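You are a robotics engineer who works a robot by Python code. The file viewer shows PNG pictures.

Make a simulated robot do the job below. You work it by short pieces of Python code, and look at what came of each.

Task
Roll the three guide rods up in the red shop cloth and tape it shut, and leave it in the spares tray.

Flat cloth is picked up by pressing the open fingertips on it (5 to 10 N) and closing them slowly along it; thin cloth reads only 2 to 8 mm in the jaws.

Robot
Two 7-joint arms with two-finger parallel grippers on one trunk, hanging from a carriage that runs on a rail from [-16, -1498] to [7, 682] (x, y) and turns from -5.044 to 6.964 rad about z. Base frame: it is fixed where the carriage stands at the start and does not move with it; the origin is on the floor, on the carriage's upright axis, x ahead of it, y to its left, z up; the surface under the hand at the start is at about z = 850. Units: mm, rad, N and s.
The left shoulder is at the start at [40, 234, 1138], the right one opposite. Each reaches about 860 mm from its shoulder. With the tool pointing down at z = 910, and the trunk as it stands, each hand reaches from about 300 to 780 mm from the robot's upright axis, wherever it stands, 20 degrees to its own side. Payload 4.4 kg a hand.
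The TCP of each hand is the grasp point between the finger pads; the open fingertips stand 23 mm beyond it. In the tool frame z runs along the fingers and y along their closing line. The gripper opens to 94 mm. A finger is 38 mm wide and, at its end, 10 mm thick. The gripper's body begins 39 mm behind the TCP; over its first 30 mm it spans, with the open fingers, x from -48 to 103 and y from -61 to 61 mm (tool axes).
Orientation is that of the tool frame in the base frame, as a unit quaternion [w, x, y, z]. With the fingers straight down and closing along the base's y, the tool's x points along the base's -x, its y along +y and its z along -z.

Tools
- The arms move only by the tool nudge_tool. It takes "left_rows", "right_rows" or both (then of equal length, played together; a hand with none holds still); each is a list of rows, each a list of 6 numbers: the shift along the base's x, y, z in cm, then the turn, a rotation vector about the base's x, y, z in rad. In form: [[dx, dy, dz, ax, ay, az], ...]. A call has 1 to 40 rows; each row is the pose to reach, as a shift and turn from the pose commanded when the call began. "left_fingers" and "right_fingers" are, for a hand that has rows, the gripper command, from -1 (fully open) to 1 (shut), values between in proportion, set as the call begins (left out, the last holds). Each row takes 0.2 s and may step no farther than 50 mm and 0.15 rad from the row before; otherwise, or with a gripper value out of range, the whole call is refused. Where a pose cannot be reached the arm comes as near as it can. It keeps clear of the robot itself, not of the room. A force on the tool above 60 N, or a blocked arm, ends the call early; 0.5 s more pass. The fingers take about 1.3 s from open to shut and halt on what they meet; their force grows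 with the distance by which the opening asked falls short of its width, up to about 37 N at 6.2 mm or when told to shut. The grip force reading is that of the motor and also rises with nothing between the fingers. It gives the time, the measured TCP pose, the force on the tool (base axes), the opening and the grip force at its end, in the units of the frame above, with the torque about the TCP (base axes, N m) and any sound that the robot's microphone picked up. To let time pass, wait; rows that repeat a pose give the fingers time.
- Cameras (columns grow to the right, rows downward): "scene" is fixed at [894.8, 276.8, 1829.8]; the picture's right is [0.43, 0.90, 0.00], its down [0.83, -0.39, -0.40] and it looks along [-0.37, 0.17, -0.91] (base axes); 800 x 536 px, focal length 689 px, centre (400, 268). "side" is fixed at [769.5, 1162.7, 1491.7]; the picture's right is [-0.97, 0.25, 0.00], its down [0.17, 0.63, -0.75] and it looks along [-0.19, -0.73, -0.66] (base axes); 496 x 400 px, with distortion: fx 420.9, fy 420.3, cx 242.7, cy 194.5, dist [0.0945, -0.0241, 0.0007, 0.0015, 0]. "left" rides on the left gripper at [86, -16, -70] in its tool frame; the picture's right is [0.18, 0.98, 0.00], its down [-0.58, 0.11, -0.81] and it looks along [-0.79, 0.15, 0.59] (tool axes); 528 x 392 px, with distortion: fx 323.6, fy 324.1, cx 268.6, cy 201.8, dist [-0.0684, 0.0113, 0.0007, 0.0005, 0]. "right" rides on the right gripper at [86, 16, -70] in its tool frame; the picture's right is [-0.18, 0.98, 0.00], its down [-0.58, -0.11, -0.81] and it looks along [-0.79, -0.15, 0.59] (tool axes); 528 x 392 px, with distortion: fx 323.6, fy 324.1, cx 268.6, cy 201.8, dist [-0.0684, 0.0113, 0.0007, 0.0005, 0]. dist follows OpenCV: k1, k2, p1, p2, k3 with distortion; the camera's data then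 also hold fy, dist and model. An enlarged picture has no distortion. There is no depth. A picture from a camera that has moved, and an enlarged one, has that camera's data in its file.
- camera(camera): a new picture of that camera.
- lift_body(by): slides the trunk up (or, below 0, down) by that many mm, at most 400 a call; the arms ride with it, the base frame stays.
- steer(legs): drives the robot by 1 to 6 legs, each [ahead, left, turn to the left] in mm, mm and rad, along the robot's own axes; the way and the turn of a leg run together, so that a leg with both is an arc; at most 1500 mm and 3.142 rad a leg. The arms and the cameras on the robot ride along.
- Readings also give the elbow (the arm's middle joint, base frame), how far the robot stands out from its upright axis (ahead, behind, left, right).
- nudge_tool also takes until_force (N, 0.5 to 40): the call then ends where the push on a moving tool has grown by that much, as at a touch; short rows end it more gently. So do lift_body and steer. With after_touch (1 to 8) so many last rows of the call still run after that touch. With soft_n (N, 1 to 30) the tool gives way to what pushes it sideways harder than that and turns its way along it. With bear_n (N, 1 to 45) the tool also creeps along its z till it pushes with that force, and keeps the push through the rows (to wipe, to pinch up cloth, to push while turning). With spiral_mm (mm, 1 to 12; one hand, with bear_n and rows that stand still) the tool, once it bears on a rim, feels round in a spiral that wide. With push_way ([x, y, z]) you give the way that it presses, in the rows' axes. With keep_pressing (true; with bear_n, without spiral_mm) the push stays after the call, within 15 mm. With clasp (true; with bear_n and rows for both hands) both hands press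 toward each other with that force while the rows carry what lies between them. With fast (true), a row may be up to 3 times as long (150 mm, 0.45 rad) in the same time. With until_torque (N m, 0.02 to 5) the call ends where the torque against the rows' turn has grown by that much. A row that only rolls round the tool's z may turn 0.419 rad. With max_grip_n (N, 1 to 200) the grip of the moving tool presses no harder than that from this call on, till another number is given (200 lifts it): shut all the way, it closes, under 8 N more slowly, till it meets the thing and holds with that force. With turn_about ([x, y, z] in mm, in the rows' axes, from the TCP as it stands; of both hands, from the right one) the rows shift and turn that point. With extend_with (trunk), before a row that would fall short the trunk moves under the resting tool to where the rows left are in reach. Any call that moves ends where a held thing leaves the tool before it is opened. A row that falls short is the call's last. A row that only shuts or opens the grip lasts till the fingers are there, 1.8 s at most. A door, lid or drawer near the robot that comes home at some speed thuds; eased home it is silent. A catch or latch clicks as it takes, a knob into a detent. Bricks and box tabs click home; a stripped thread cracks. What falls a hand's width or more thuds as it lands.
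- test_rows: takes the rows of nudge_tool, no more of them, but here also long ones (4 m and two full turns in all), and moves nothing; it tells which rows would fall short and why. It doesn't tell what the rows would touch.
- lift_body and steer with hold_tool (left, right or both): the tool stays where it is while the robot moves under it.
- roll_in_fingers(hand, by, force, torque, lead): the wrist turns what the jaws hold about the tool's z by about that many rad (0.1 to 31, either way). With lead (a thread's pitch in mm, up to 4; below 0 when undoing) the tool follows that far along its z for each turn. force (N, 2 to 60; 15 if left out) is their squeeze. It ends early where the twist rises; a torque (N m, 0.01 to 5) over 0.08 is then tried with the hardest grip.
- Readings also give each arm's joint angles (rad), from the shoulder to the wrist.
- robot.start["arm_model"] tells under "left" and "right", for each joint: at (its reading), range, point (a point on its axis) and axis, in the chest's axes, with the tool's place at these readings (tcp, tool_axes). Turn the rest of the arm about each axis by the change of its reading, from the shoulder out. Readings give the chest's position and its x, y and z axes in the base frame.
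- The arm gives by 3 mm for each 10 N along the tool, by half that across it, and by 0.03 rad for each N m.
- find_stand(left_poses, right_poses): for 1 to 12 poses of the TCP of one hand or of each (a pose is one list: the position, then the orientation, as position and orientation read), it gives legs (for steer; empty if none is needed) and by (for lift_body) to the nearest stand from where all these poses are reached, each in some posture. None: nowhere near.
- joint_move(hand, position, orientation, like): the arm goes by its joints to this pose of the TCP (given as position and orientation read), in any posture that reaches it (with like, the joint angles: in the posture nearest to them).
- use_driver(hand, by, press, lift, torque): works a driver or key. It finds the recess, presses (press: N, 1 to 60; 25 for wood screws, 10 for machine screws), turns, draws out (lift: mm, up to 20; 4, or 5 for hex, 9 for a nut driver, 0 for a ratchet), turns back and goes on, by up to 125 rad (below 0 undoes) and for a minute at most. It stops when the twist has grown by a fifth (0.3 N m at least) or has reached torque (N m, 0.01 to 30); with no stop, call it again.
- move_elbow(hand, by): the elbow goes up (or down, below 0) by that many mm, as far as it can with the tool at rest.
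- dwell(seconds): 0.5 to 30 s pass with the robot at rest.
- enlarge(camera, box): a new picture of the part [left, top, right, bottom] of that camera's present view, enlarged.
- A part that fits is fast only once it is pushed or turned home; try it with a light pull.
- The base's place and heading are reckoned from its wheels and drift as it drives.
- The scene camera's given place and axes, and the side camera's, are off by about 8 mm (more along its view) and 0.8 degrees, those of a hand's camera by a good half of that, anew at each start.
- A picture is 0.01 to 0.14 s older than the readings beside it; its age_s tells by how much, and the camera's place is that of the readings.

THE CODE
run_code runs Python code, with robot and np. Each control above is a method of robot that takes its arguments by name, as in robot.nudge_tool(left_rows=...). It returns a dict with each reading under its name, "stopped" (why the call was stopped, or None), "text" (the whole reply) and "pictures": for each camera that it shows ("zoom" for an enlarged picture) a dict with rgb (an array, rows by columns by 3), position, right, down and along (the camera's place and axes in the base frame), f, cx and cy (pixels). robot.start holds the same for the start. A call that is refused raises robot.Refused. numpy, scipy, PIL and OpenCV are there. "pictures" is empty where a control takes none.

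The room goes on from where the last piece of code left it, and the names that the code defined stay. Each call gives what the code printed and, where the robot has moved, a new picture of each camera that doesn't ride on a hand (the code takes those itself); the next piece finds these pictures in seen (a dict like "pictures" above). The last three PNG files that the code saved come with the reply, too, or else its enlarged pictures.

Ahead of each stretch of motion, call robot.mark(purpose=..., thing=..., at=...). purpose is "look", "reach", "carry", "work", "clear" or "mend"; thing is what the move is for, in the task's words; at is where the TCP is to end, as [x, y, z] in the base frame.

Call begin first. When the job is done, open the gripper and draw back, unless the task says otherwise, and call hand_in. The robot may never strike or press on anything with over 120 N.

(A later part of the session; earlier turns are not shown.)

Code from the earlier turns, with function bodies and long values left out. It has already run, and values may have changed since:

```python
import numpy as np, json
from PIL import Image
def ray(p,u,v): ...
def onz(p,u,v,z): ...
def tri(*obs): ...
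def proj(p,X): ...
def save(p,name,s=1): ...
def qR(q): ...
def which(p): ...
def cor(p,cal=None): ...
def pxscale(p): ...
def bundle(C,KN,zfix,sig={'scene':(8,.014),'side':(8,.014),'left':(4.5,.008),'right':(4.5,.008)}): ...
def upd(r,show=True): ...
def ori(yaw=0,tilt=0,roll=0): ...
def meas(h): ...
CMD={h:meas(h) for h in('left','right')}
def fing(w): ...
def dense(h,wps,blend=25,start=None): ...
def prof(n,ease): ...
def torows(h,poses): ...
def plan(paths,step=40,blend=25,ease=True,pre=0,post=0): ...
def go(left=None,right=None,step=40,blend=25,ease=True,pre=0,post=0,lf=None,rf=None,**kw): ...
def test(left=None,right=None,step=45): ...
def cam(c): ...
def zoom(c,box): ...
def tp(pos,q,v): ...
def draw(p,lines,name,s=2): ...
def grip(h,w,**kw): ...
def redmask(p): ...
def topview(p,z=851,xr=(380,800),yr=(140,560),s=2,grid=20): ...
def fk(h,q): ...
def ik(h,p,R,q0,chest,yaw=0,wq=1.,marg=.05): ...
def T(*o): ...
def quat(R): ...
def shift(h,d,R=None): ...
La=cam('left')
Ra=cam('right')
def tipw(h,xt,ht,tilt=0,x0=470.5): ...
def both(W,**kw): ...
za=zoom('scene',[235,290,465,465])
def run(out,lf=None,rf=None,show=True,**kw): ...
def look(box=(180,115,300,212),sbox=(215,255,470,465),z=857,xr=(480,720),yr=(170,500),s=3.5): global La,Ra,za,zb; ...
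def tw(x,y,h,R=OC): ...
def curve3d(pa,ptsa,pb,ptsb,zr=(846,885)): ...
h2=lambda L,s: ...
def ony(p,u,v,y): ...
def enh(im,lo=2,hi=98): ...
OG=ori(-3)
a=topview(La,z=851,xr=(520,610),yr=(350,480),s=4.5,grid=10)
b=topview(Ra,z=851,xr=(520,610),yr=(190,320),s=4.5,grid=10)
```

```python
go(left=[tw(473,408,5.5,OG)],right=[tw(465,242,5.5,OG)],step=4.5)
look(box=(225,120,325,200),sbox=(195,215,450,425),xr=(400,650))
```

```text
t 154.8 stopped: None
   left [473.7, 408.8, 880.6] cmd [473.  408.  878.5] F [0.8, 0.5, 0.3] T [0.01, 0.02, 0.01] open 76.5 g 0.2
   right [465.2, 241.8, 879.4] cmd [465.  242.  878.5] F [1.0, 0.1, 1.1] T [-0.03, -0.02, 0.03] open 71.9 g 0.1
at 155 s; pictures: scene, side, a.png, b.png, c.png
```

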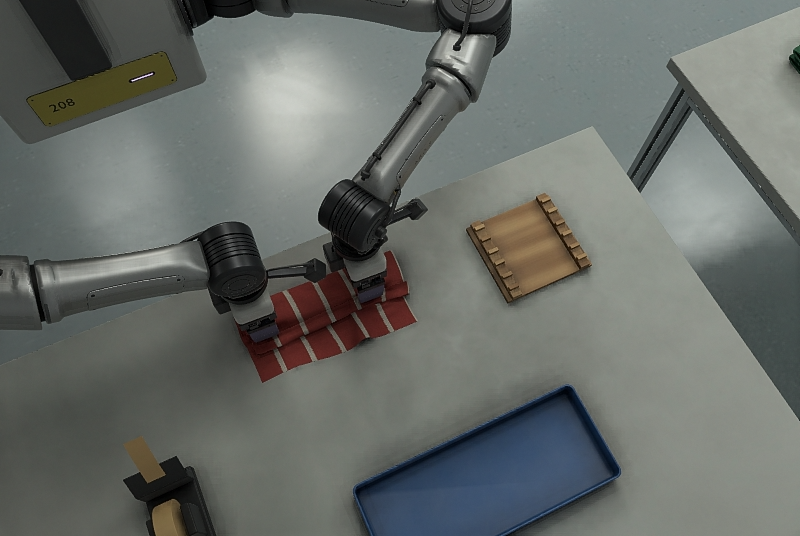

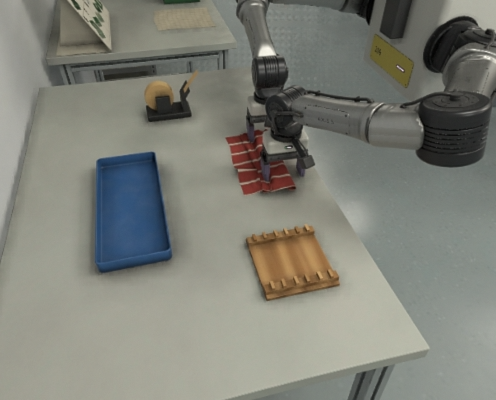

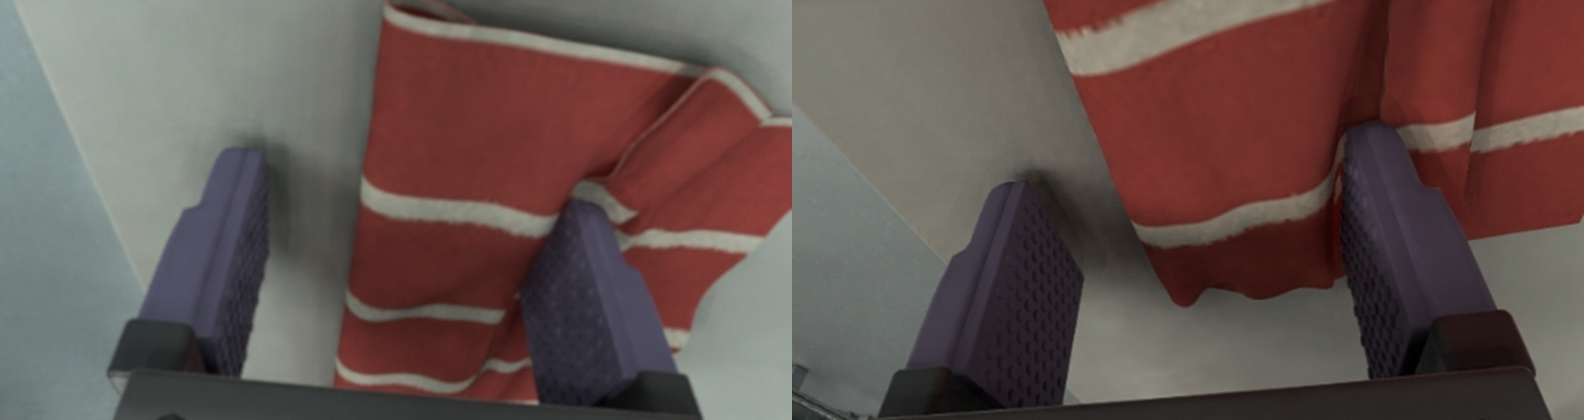

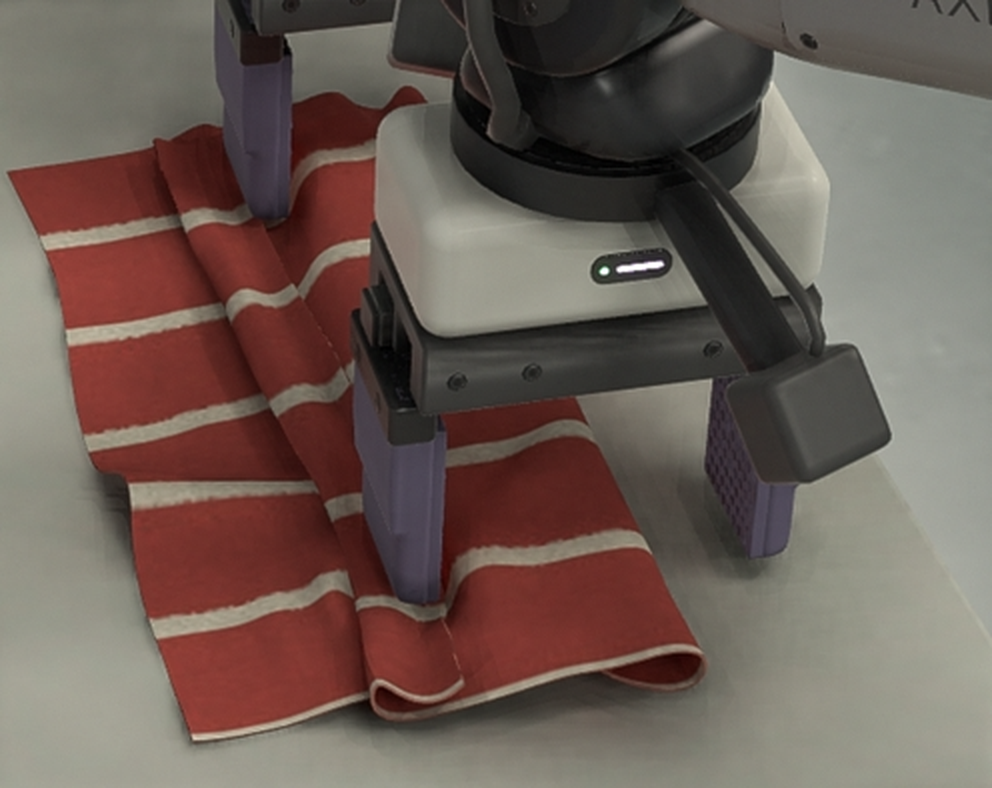

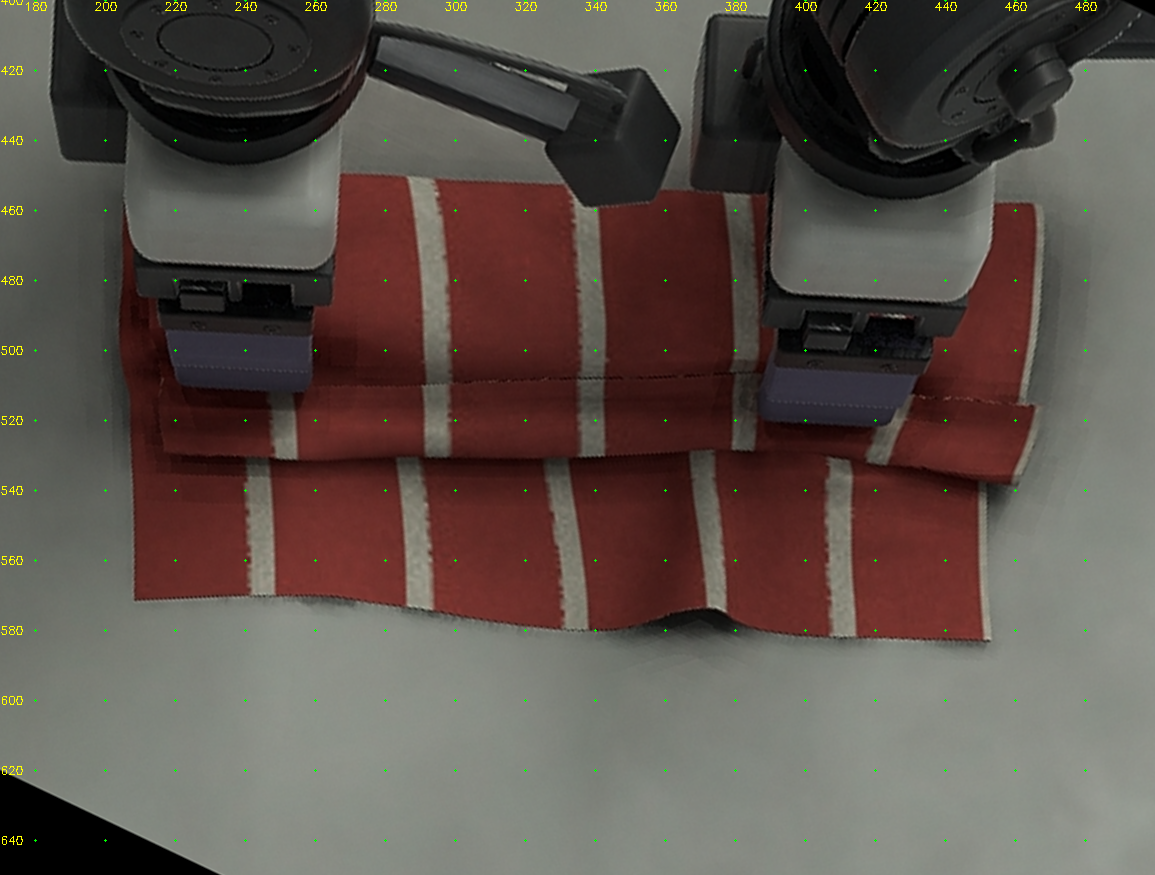

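```python
robot.mark(purpose='reach',thing='far edge of the red shop cloth',at=[565,428,874])
O0=ori(0)
go(left=[tw(475,408,14,OG),tw(476,409,30,OG)],right=[tw(467,242,14,OG),tw(468,241,30,OG)],step=13,blend=8)
go(left=[tw(545,424,32),tw(565,428,14)],right=[tw(535,235,32,O0),tw(554,232,14,O0)],lf=22,rf=22,step=22,blend=20)
look(box=(225,120,325,200),sbox=(195,215,450,425),xr=(400,650))
a=topview(La,z=851,xr=(520,610),yr=(380,480),s=6,grid=10);b=topview(Ra,z=851,xr=(520,610),yr=(190,290),s=6,grid=10)
Image.fromarray(np.hstack([b,a])).save('c.png')
```

```text
t 156.0 stopped: None
   left [475.8, 408.9, 903.4] cmd [476. 409. 903.] F [-0.4, 0.3, 0.3] T [-0.03, 0.0, -0.03] open 76.5 g 0.1
   right [470.7, 241.1, 902.5] cmd [468. 241. 903.] F [-0.3, -0.3, -0.1] T [-0.02, 0.0, -0.02] open 71.9 g 0.0
t 157.8 stopped: None
   left [565.5, 428.5, 887.1] cmd [565. 428. 887.] F [1.1, -1.6, 0.7] T [0.01, 0.02, -0.01] open 21.9 g 0.1
   right [553.9, 231.9, 887.0] cmd [554. 232. 887.] F [0.1, 0.0, -0.4] T [0.02, 0.03, -0.04] open 21.5 g 0.1
at 158 s; pictures: scene, side, a.png, b.png, c.png
```

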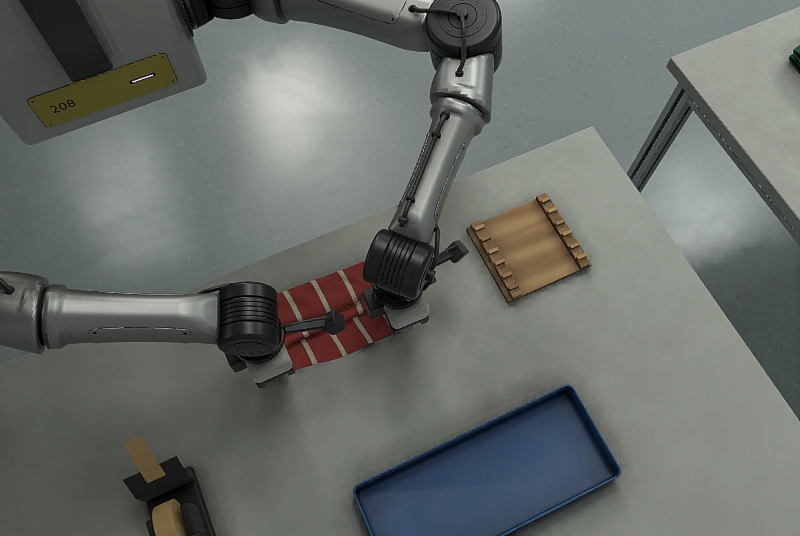

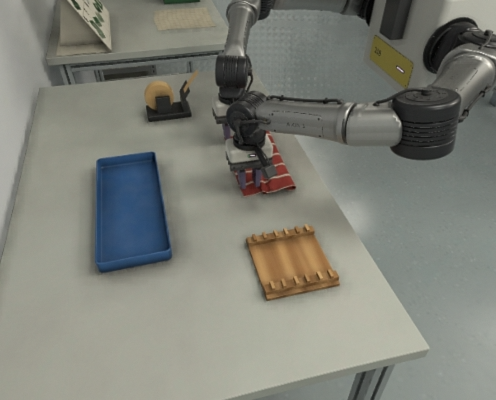

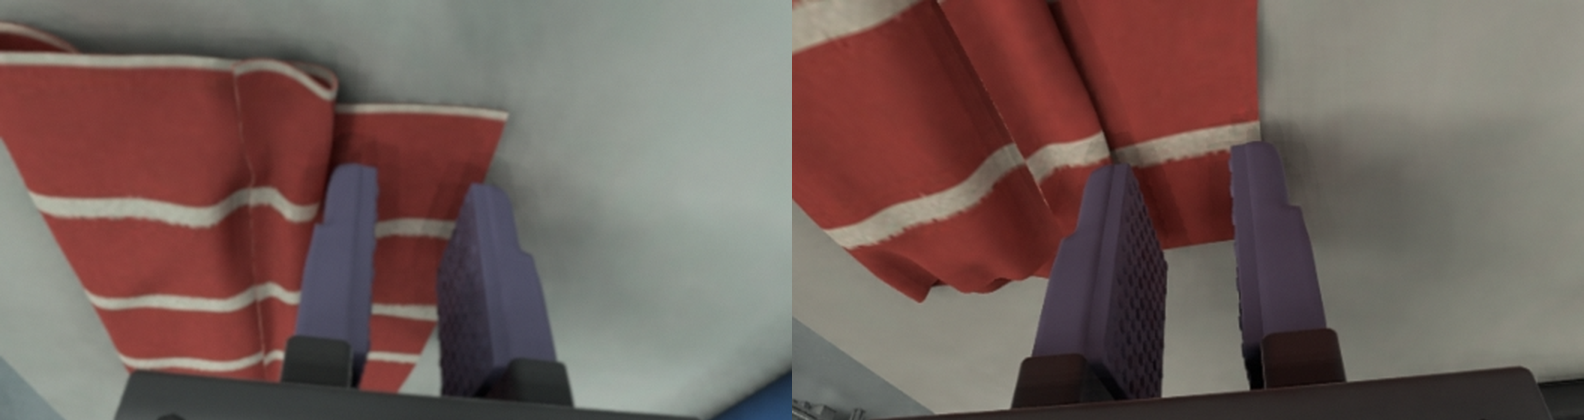

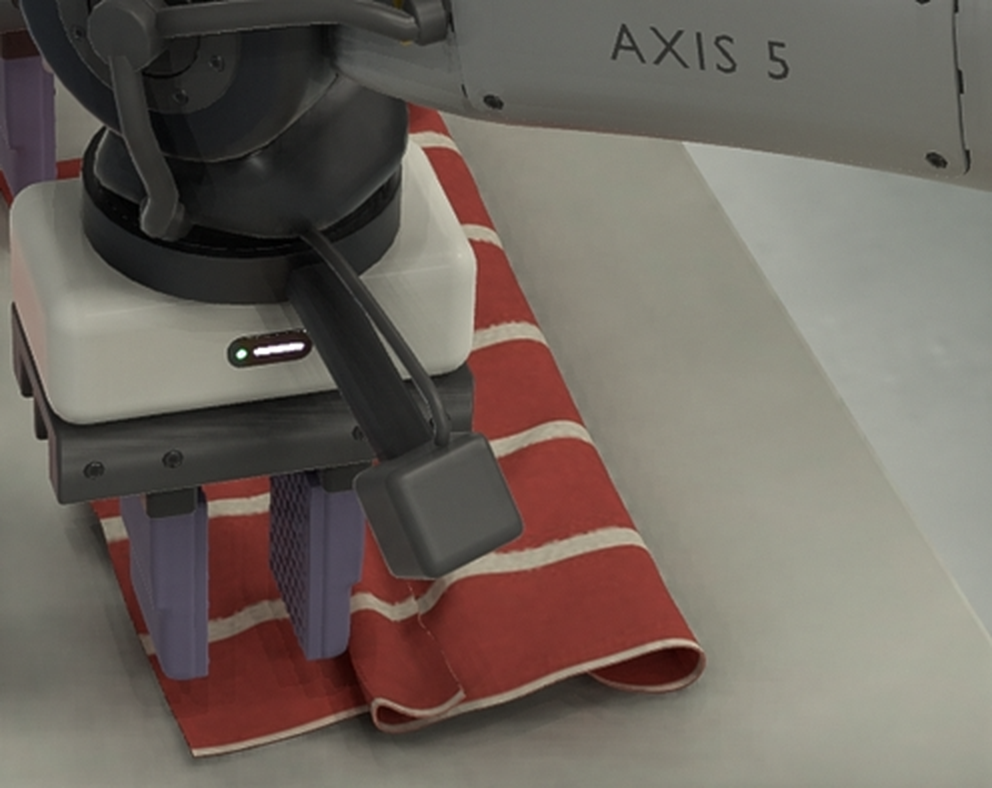

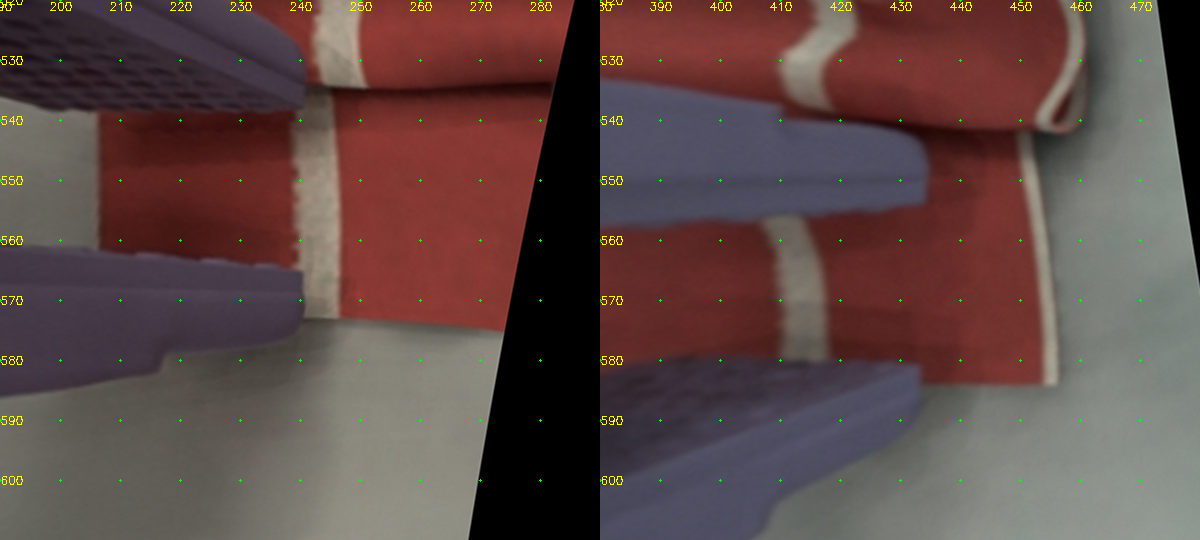

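```python
go(left=[tw(569,430,3.5)],right=[tw(558,230,3.5,O0)],step=3,until_force=3)
run({h:[CMD[h]]*4 for h in ('left','right')},bear_n=7)
look(box=(215,120,315,200),sbox=(195,215,450,425),xr=(400,650))
```

```text
t 159.3 stopped: None
   left [570.2, 428.8, 877.2] cmd [569.  430.  876.5] F [-1.1, -0.1, -0.3] T [0.01, -0.02, 0.0] open 21.9 g 0.0
   right [558.2, 228.8, 877.2] cmd [558.  230.  876.5] F [-0.2, -0.2, 0.3] T [0.0, 0.0, -0.01] open 21.5 g 0.1
t 160.3 stopped: None
   left [571.1, 429.4, 875.0] cmd [571.1 429.4 875. ] F [-0.2, -0.1, 8.6] T [0.08, -0.02, -0.01] open 21.8 g 0.0
   right [558.6, 229.6, 874.4] cmd [558.6 229.6 874.4] F [-1.0, -0.9, 8.1] T [-0.09, 0.22, -0.03] open 21.6 g 0.5
at 160 s; pictures: scene, side, a.png, b.png, c.png
```

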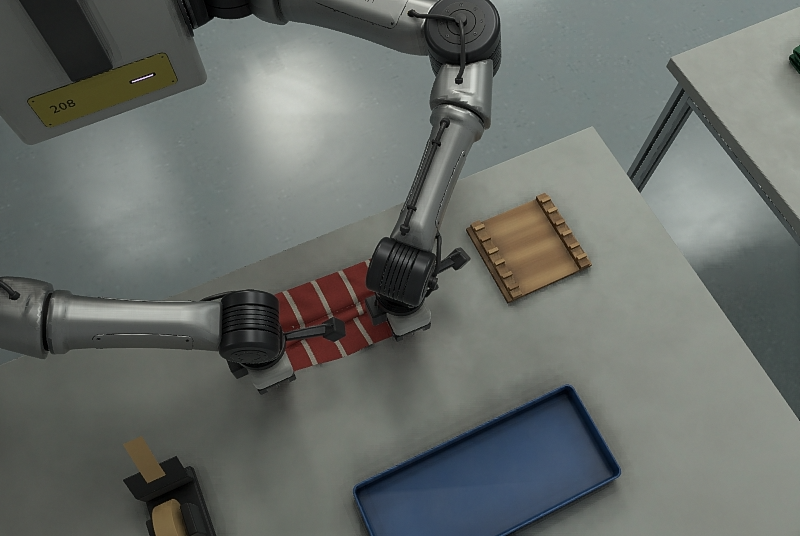

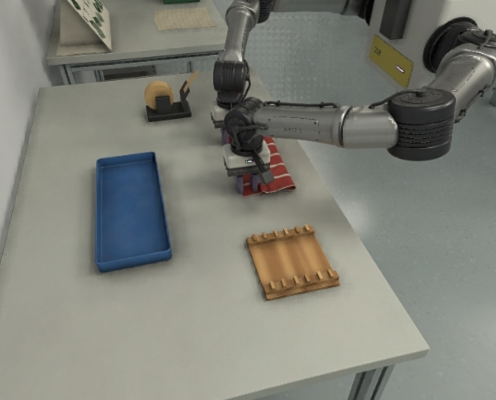

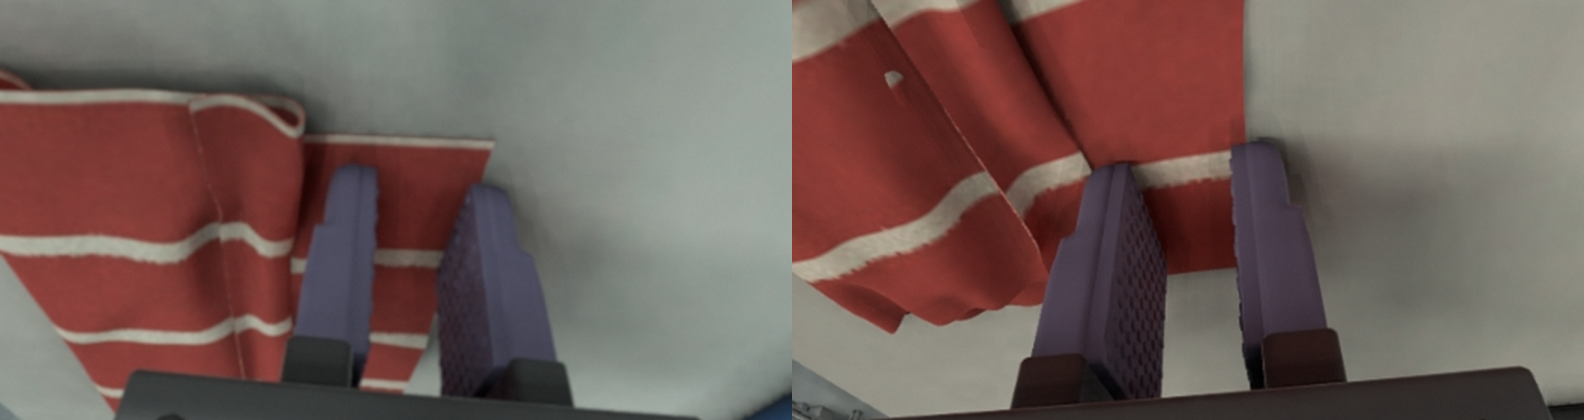

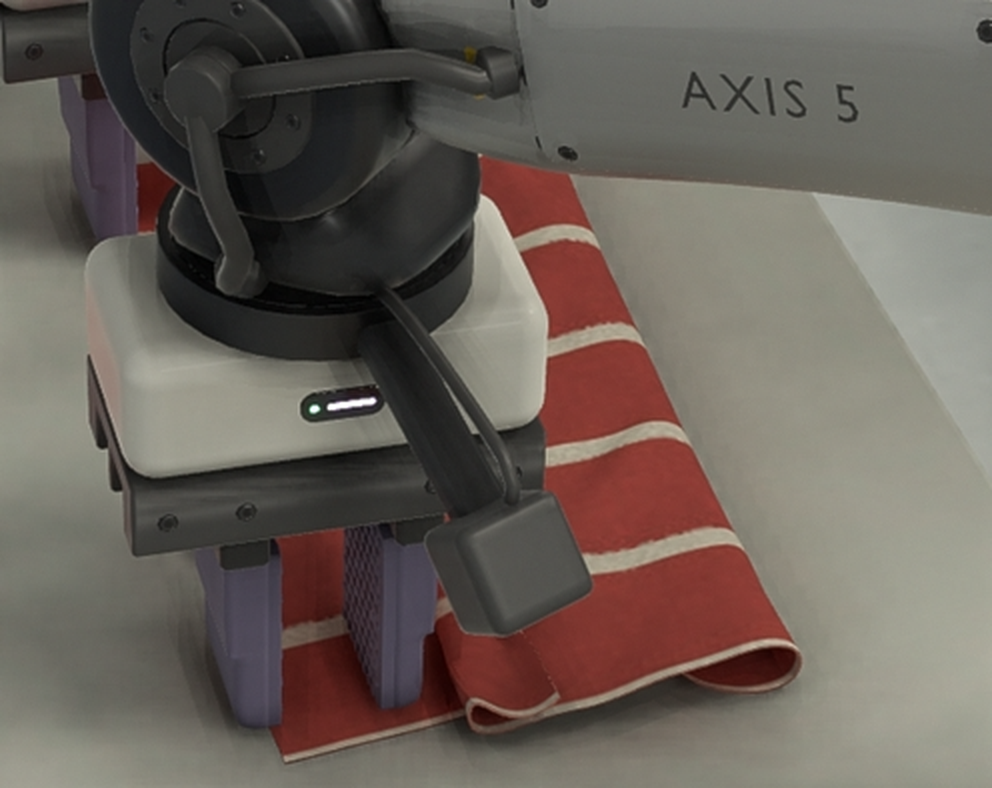

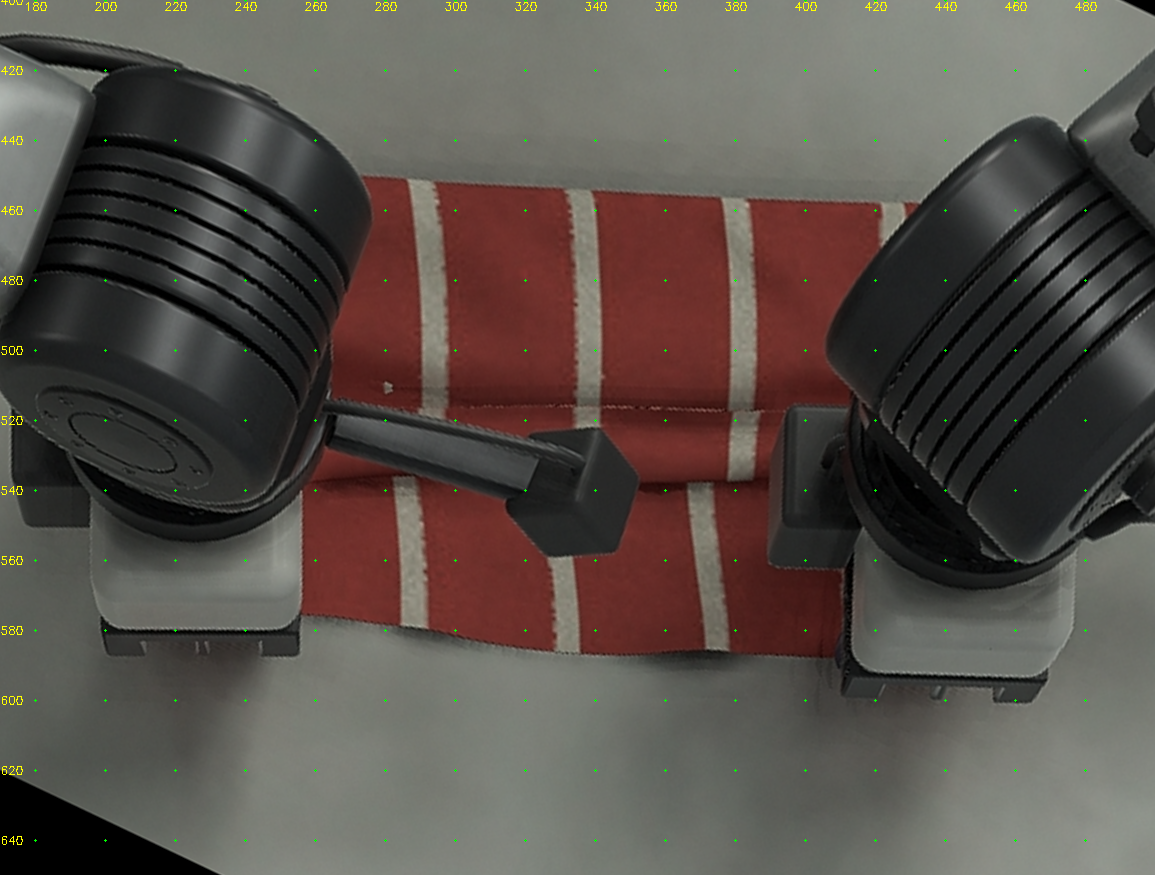

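```python
robot.mark(purpose='work',thing='far edge of the red shop cloth, pinched up',at=[562,429,875])
O1=ori(0,1.0)
def pst(d,w,Rr=None,n=3,**k):
    out={}
    for h in ('left','right'):
        p,R=CMD[h];R2=Rr if (h=='right' and Rr is not None) else R
        out[h]=[(p+np.array([d*min(1,(i+1)/2),0,0]),R2) for i in range(n)]
    return run(out,lf=w,rf=w,bear_n=7,**k)
pst(-3.5,15,O1)
look(box=(215,120,315,200),sbox=(195,215,450,425),xr=(400,650))
```

```text
t 161.4 stopped: None
   left [567.1, 429.4, 874.4] cmd [567.1 429.4 874.4] F [0.5, 0.0, 5.3] T [-0.01, -0.05, 0.0] open 15.5 g 0.2
   right [554.9, 230.3, 873.8] cmd [554.9 230.3 873.8] F [-1.1, -1.0, 5.1] T [-0.06, 0.02, 0.01] open 15.4 g 0.0
at 161 s; pictures: scene, side, a.png, b.png, c.png
```

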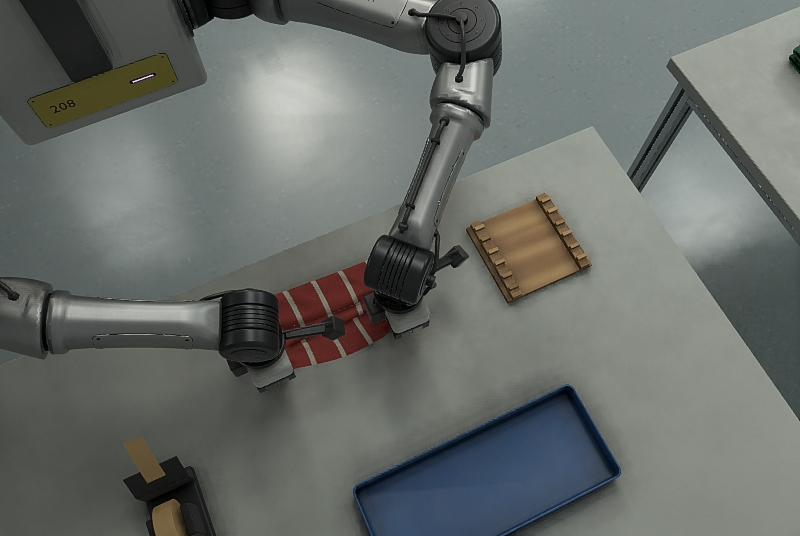

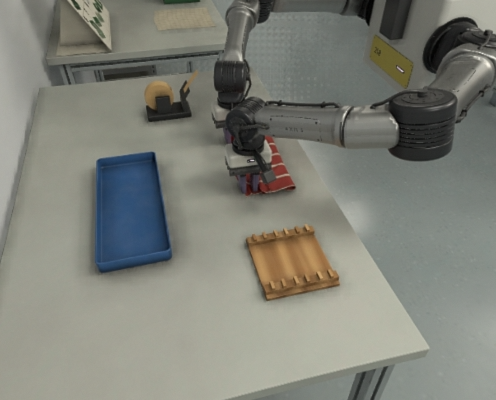

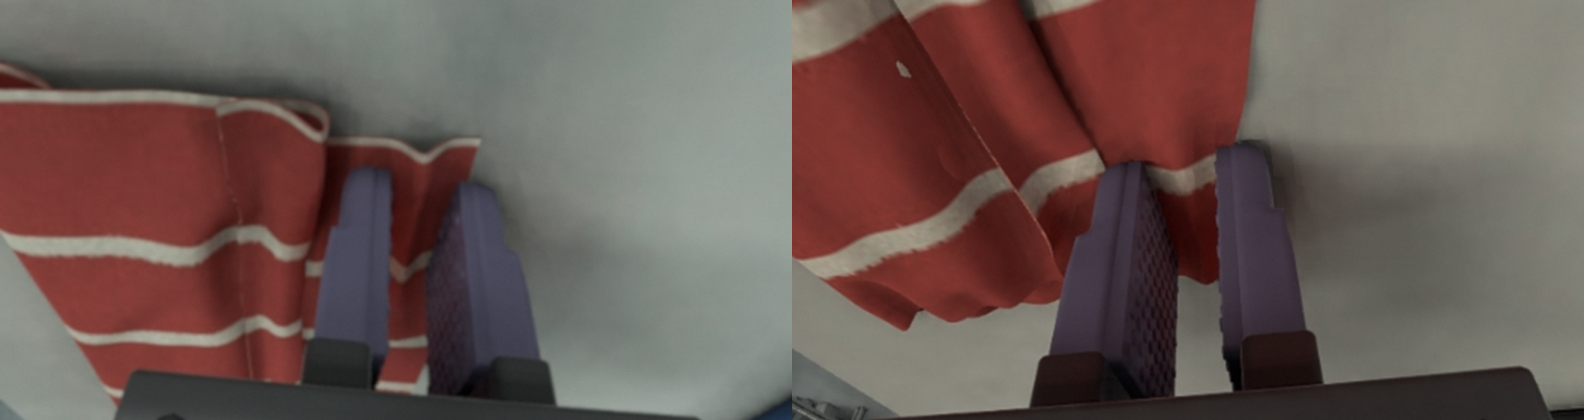

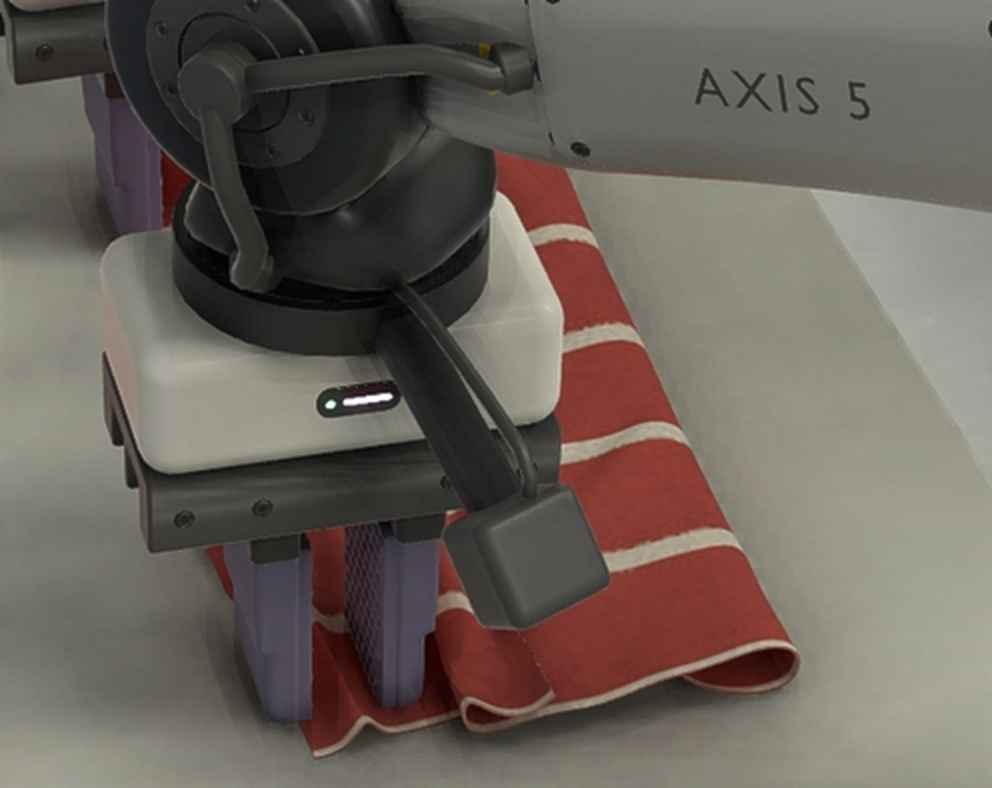

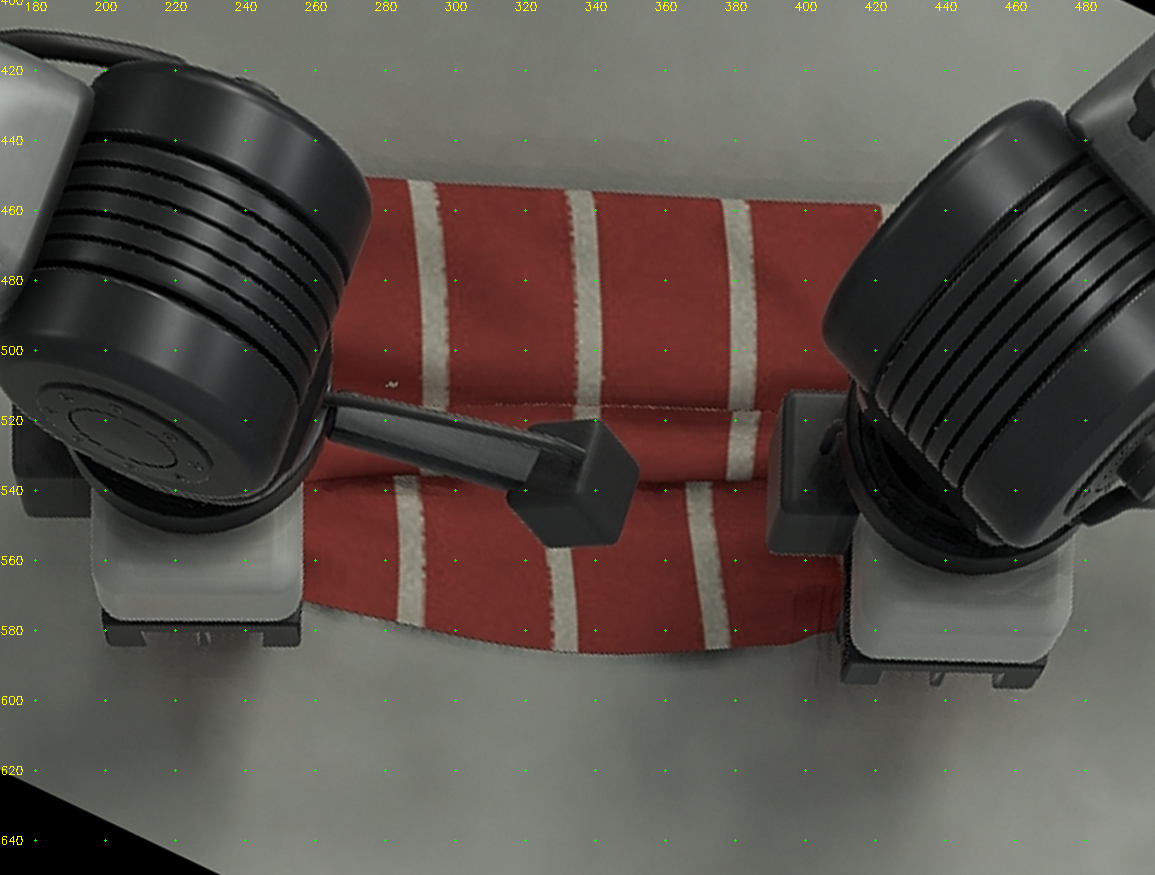

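```python
pst(-2.5,8.5,n=2)
pst(-1.5,0,n=3)
look(box=(215,120,315,200),sbox=(195,215,450,425),xr=(400,650))
```

```text
t 162.6 stopped: None
   left [564.5, 428.5, 873.5] cmd [564.5 428.5 873.5] F [0.2, -0.3, 7.4] T [0.06, 0.01, -0.03] open 8.3 g 0.0
   right [553.8, 228.8, 874.4] cmd [553.8 228.8 874.4] F [0.6, -1.0, 8.1] T [-0.05, 0.06, 0.02] open 8.5 g 0.1
t 168.2 stopped: None
   left [563.6, 429.5, 874.1] cmd [563.6 429.5 874.1] F [0.9, 0.3, 7.2] T [0.09, -0.04, -0.04] open 2.0 g 19.9
   right [552.4, 230.3, 874.6] cmd [552.4 230.3 874.6] F [-0.8, -1.5, 7.8] T [-0.09, 0.08, 0.02] open 2.1 g 18.1
at 168 s; pictures: scene, side, a.png, b.png, c.png
```

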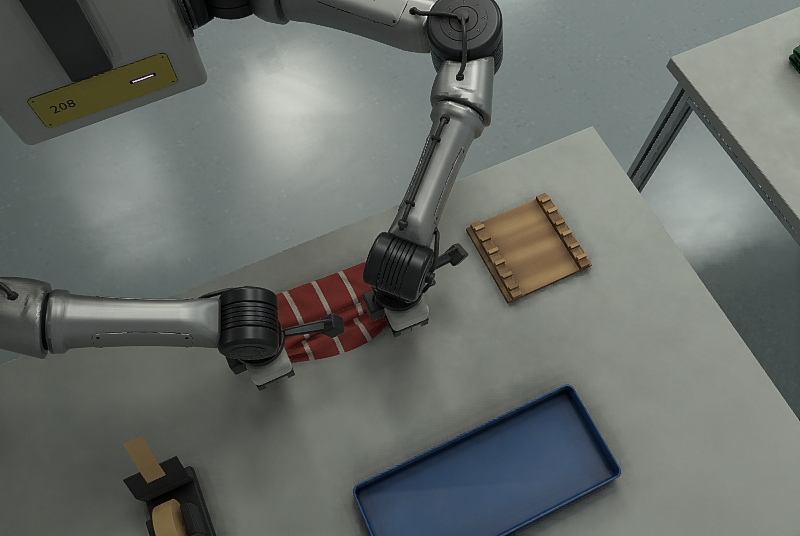

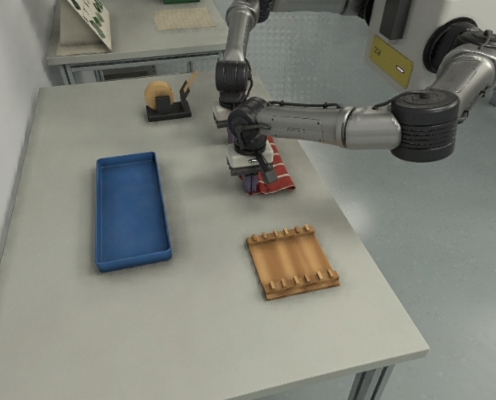

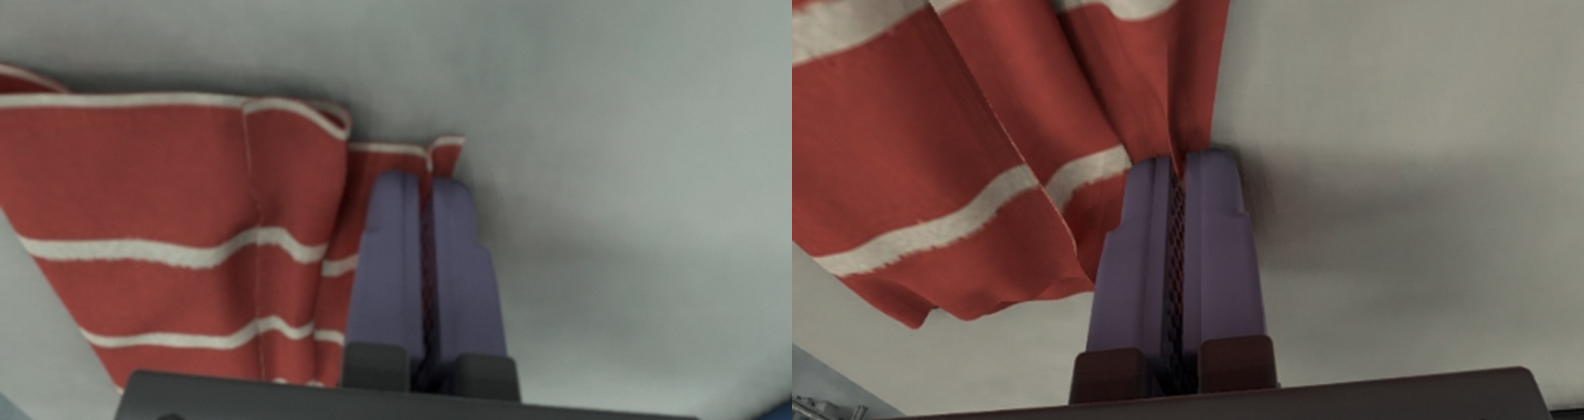

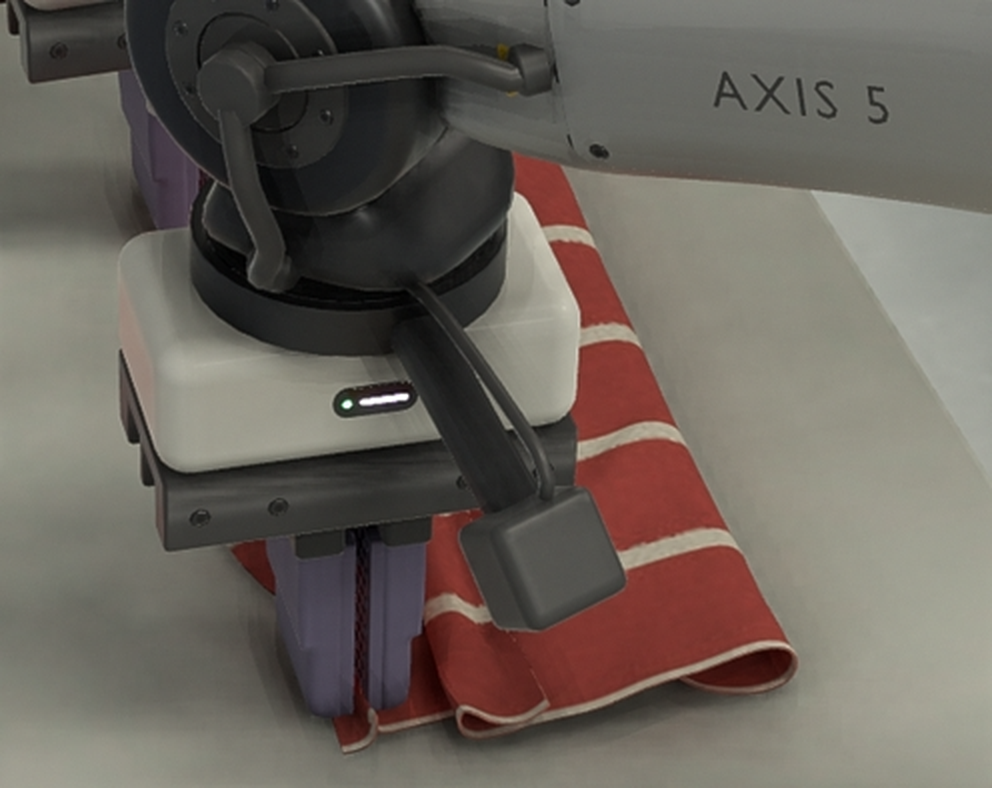

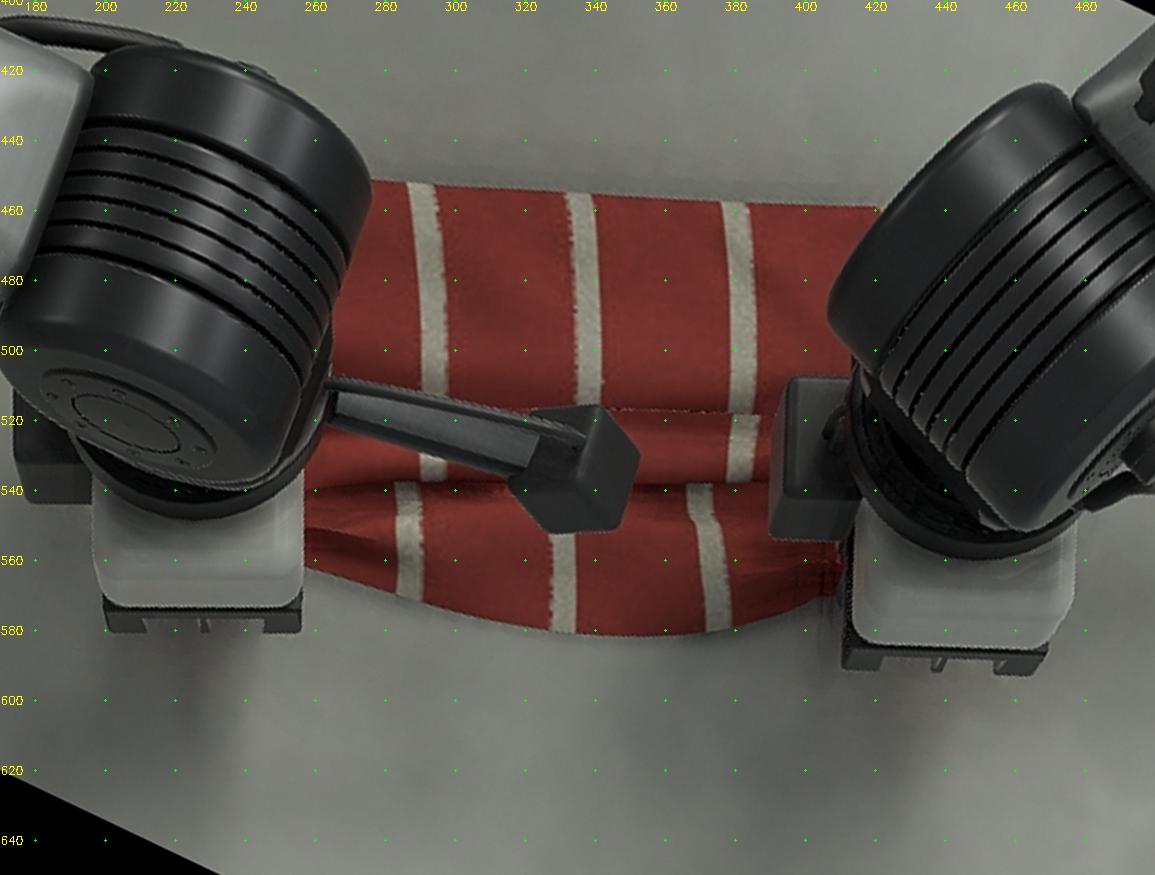

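```python
robot.mark(purpose='work',thing='far half of the red shop cloth, wrapped back over the rods',at=[525,430,928])
go(left=[tw(562,431,14),tw(552,432,36),tw(529,432,56)],right=[tw(551,229,14,O0),tw(543,228,34,O0),tw(521,228,53,O0)],step=12,blend=15)
look(box=(225,110,325,200),sbox=(195,215,450,425),xr=(400,650))
```

```text
t 170.2 stopped: None
   left [526.4, 432.0, 925.3] cmd [529. 432. 929.] F [0.6, -0.1, -0.6] T [-0.01, 0.03, -0.06] open 2.0 g 20.1
   right [519.5, 227.5, 922.6] cmd [521. 228. 926.] F [-0.1, -0.1, 0.4] T [-0.01, 0.0, 0.0] open 2.1 g 18.0
at 170 s; pictures: scene, side, a.png, b.png, c.png
```

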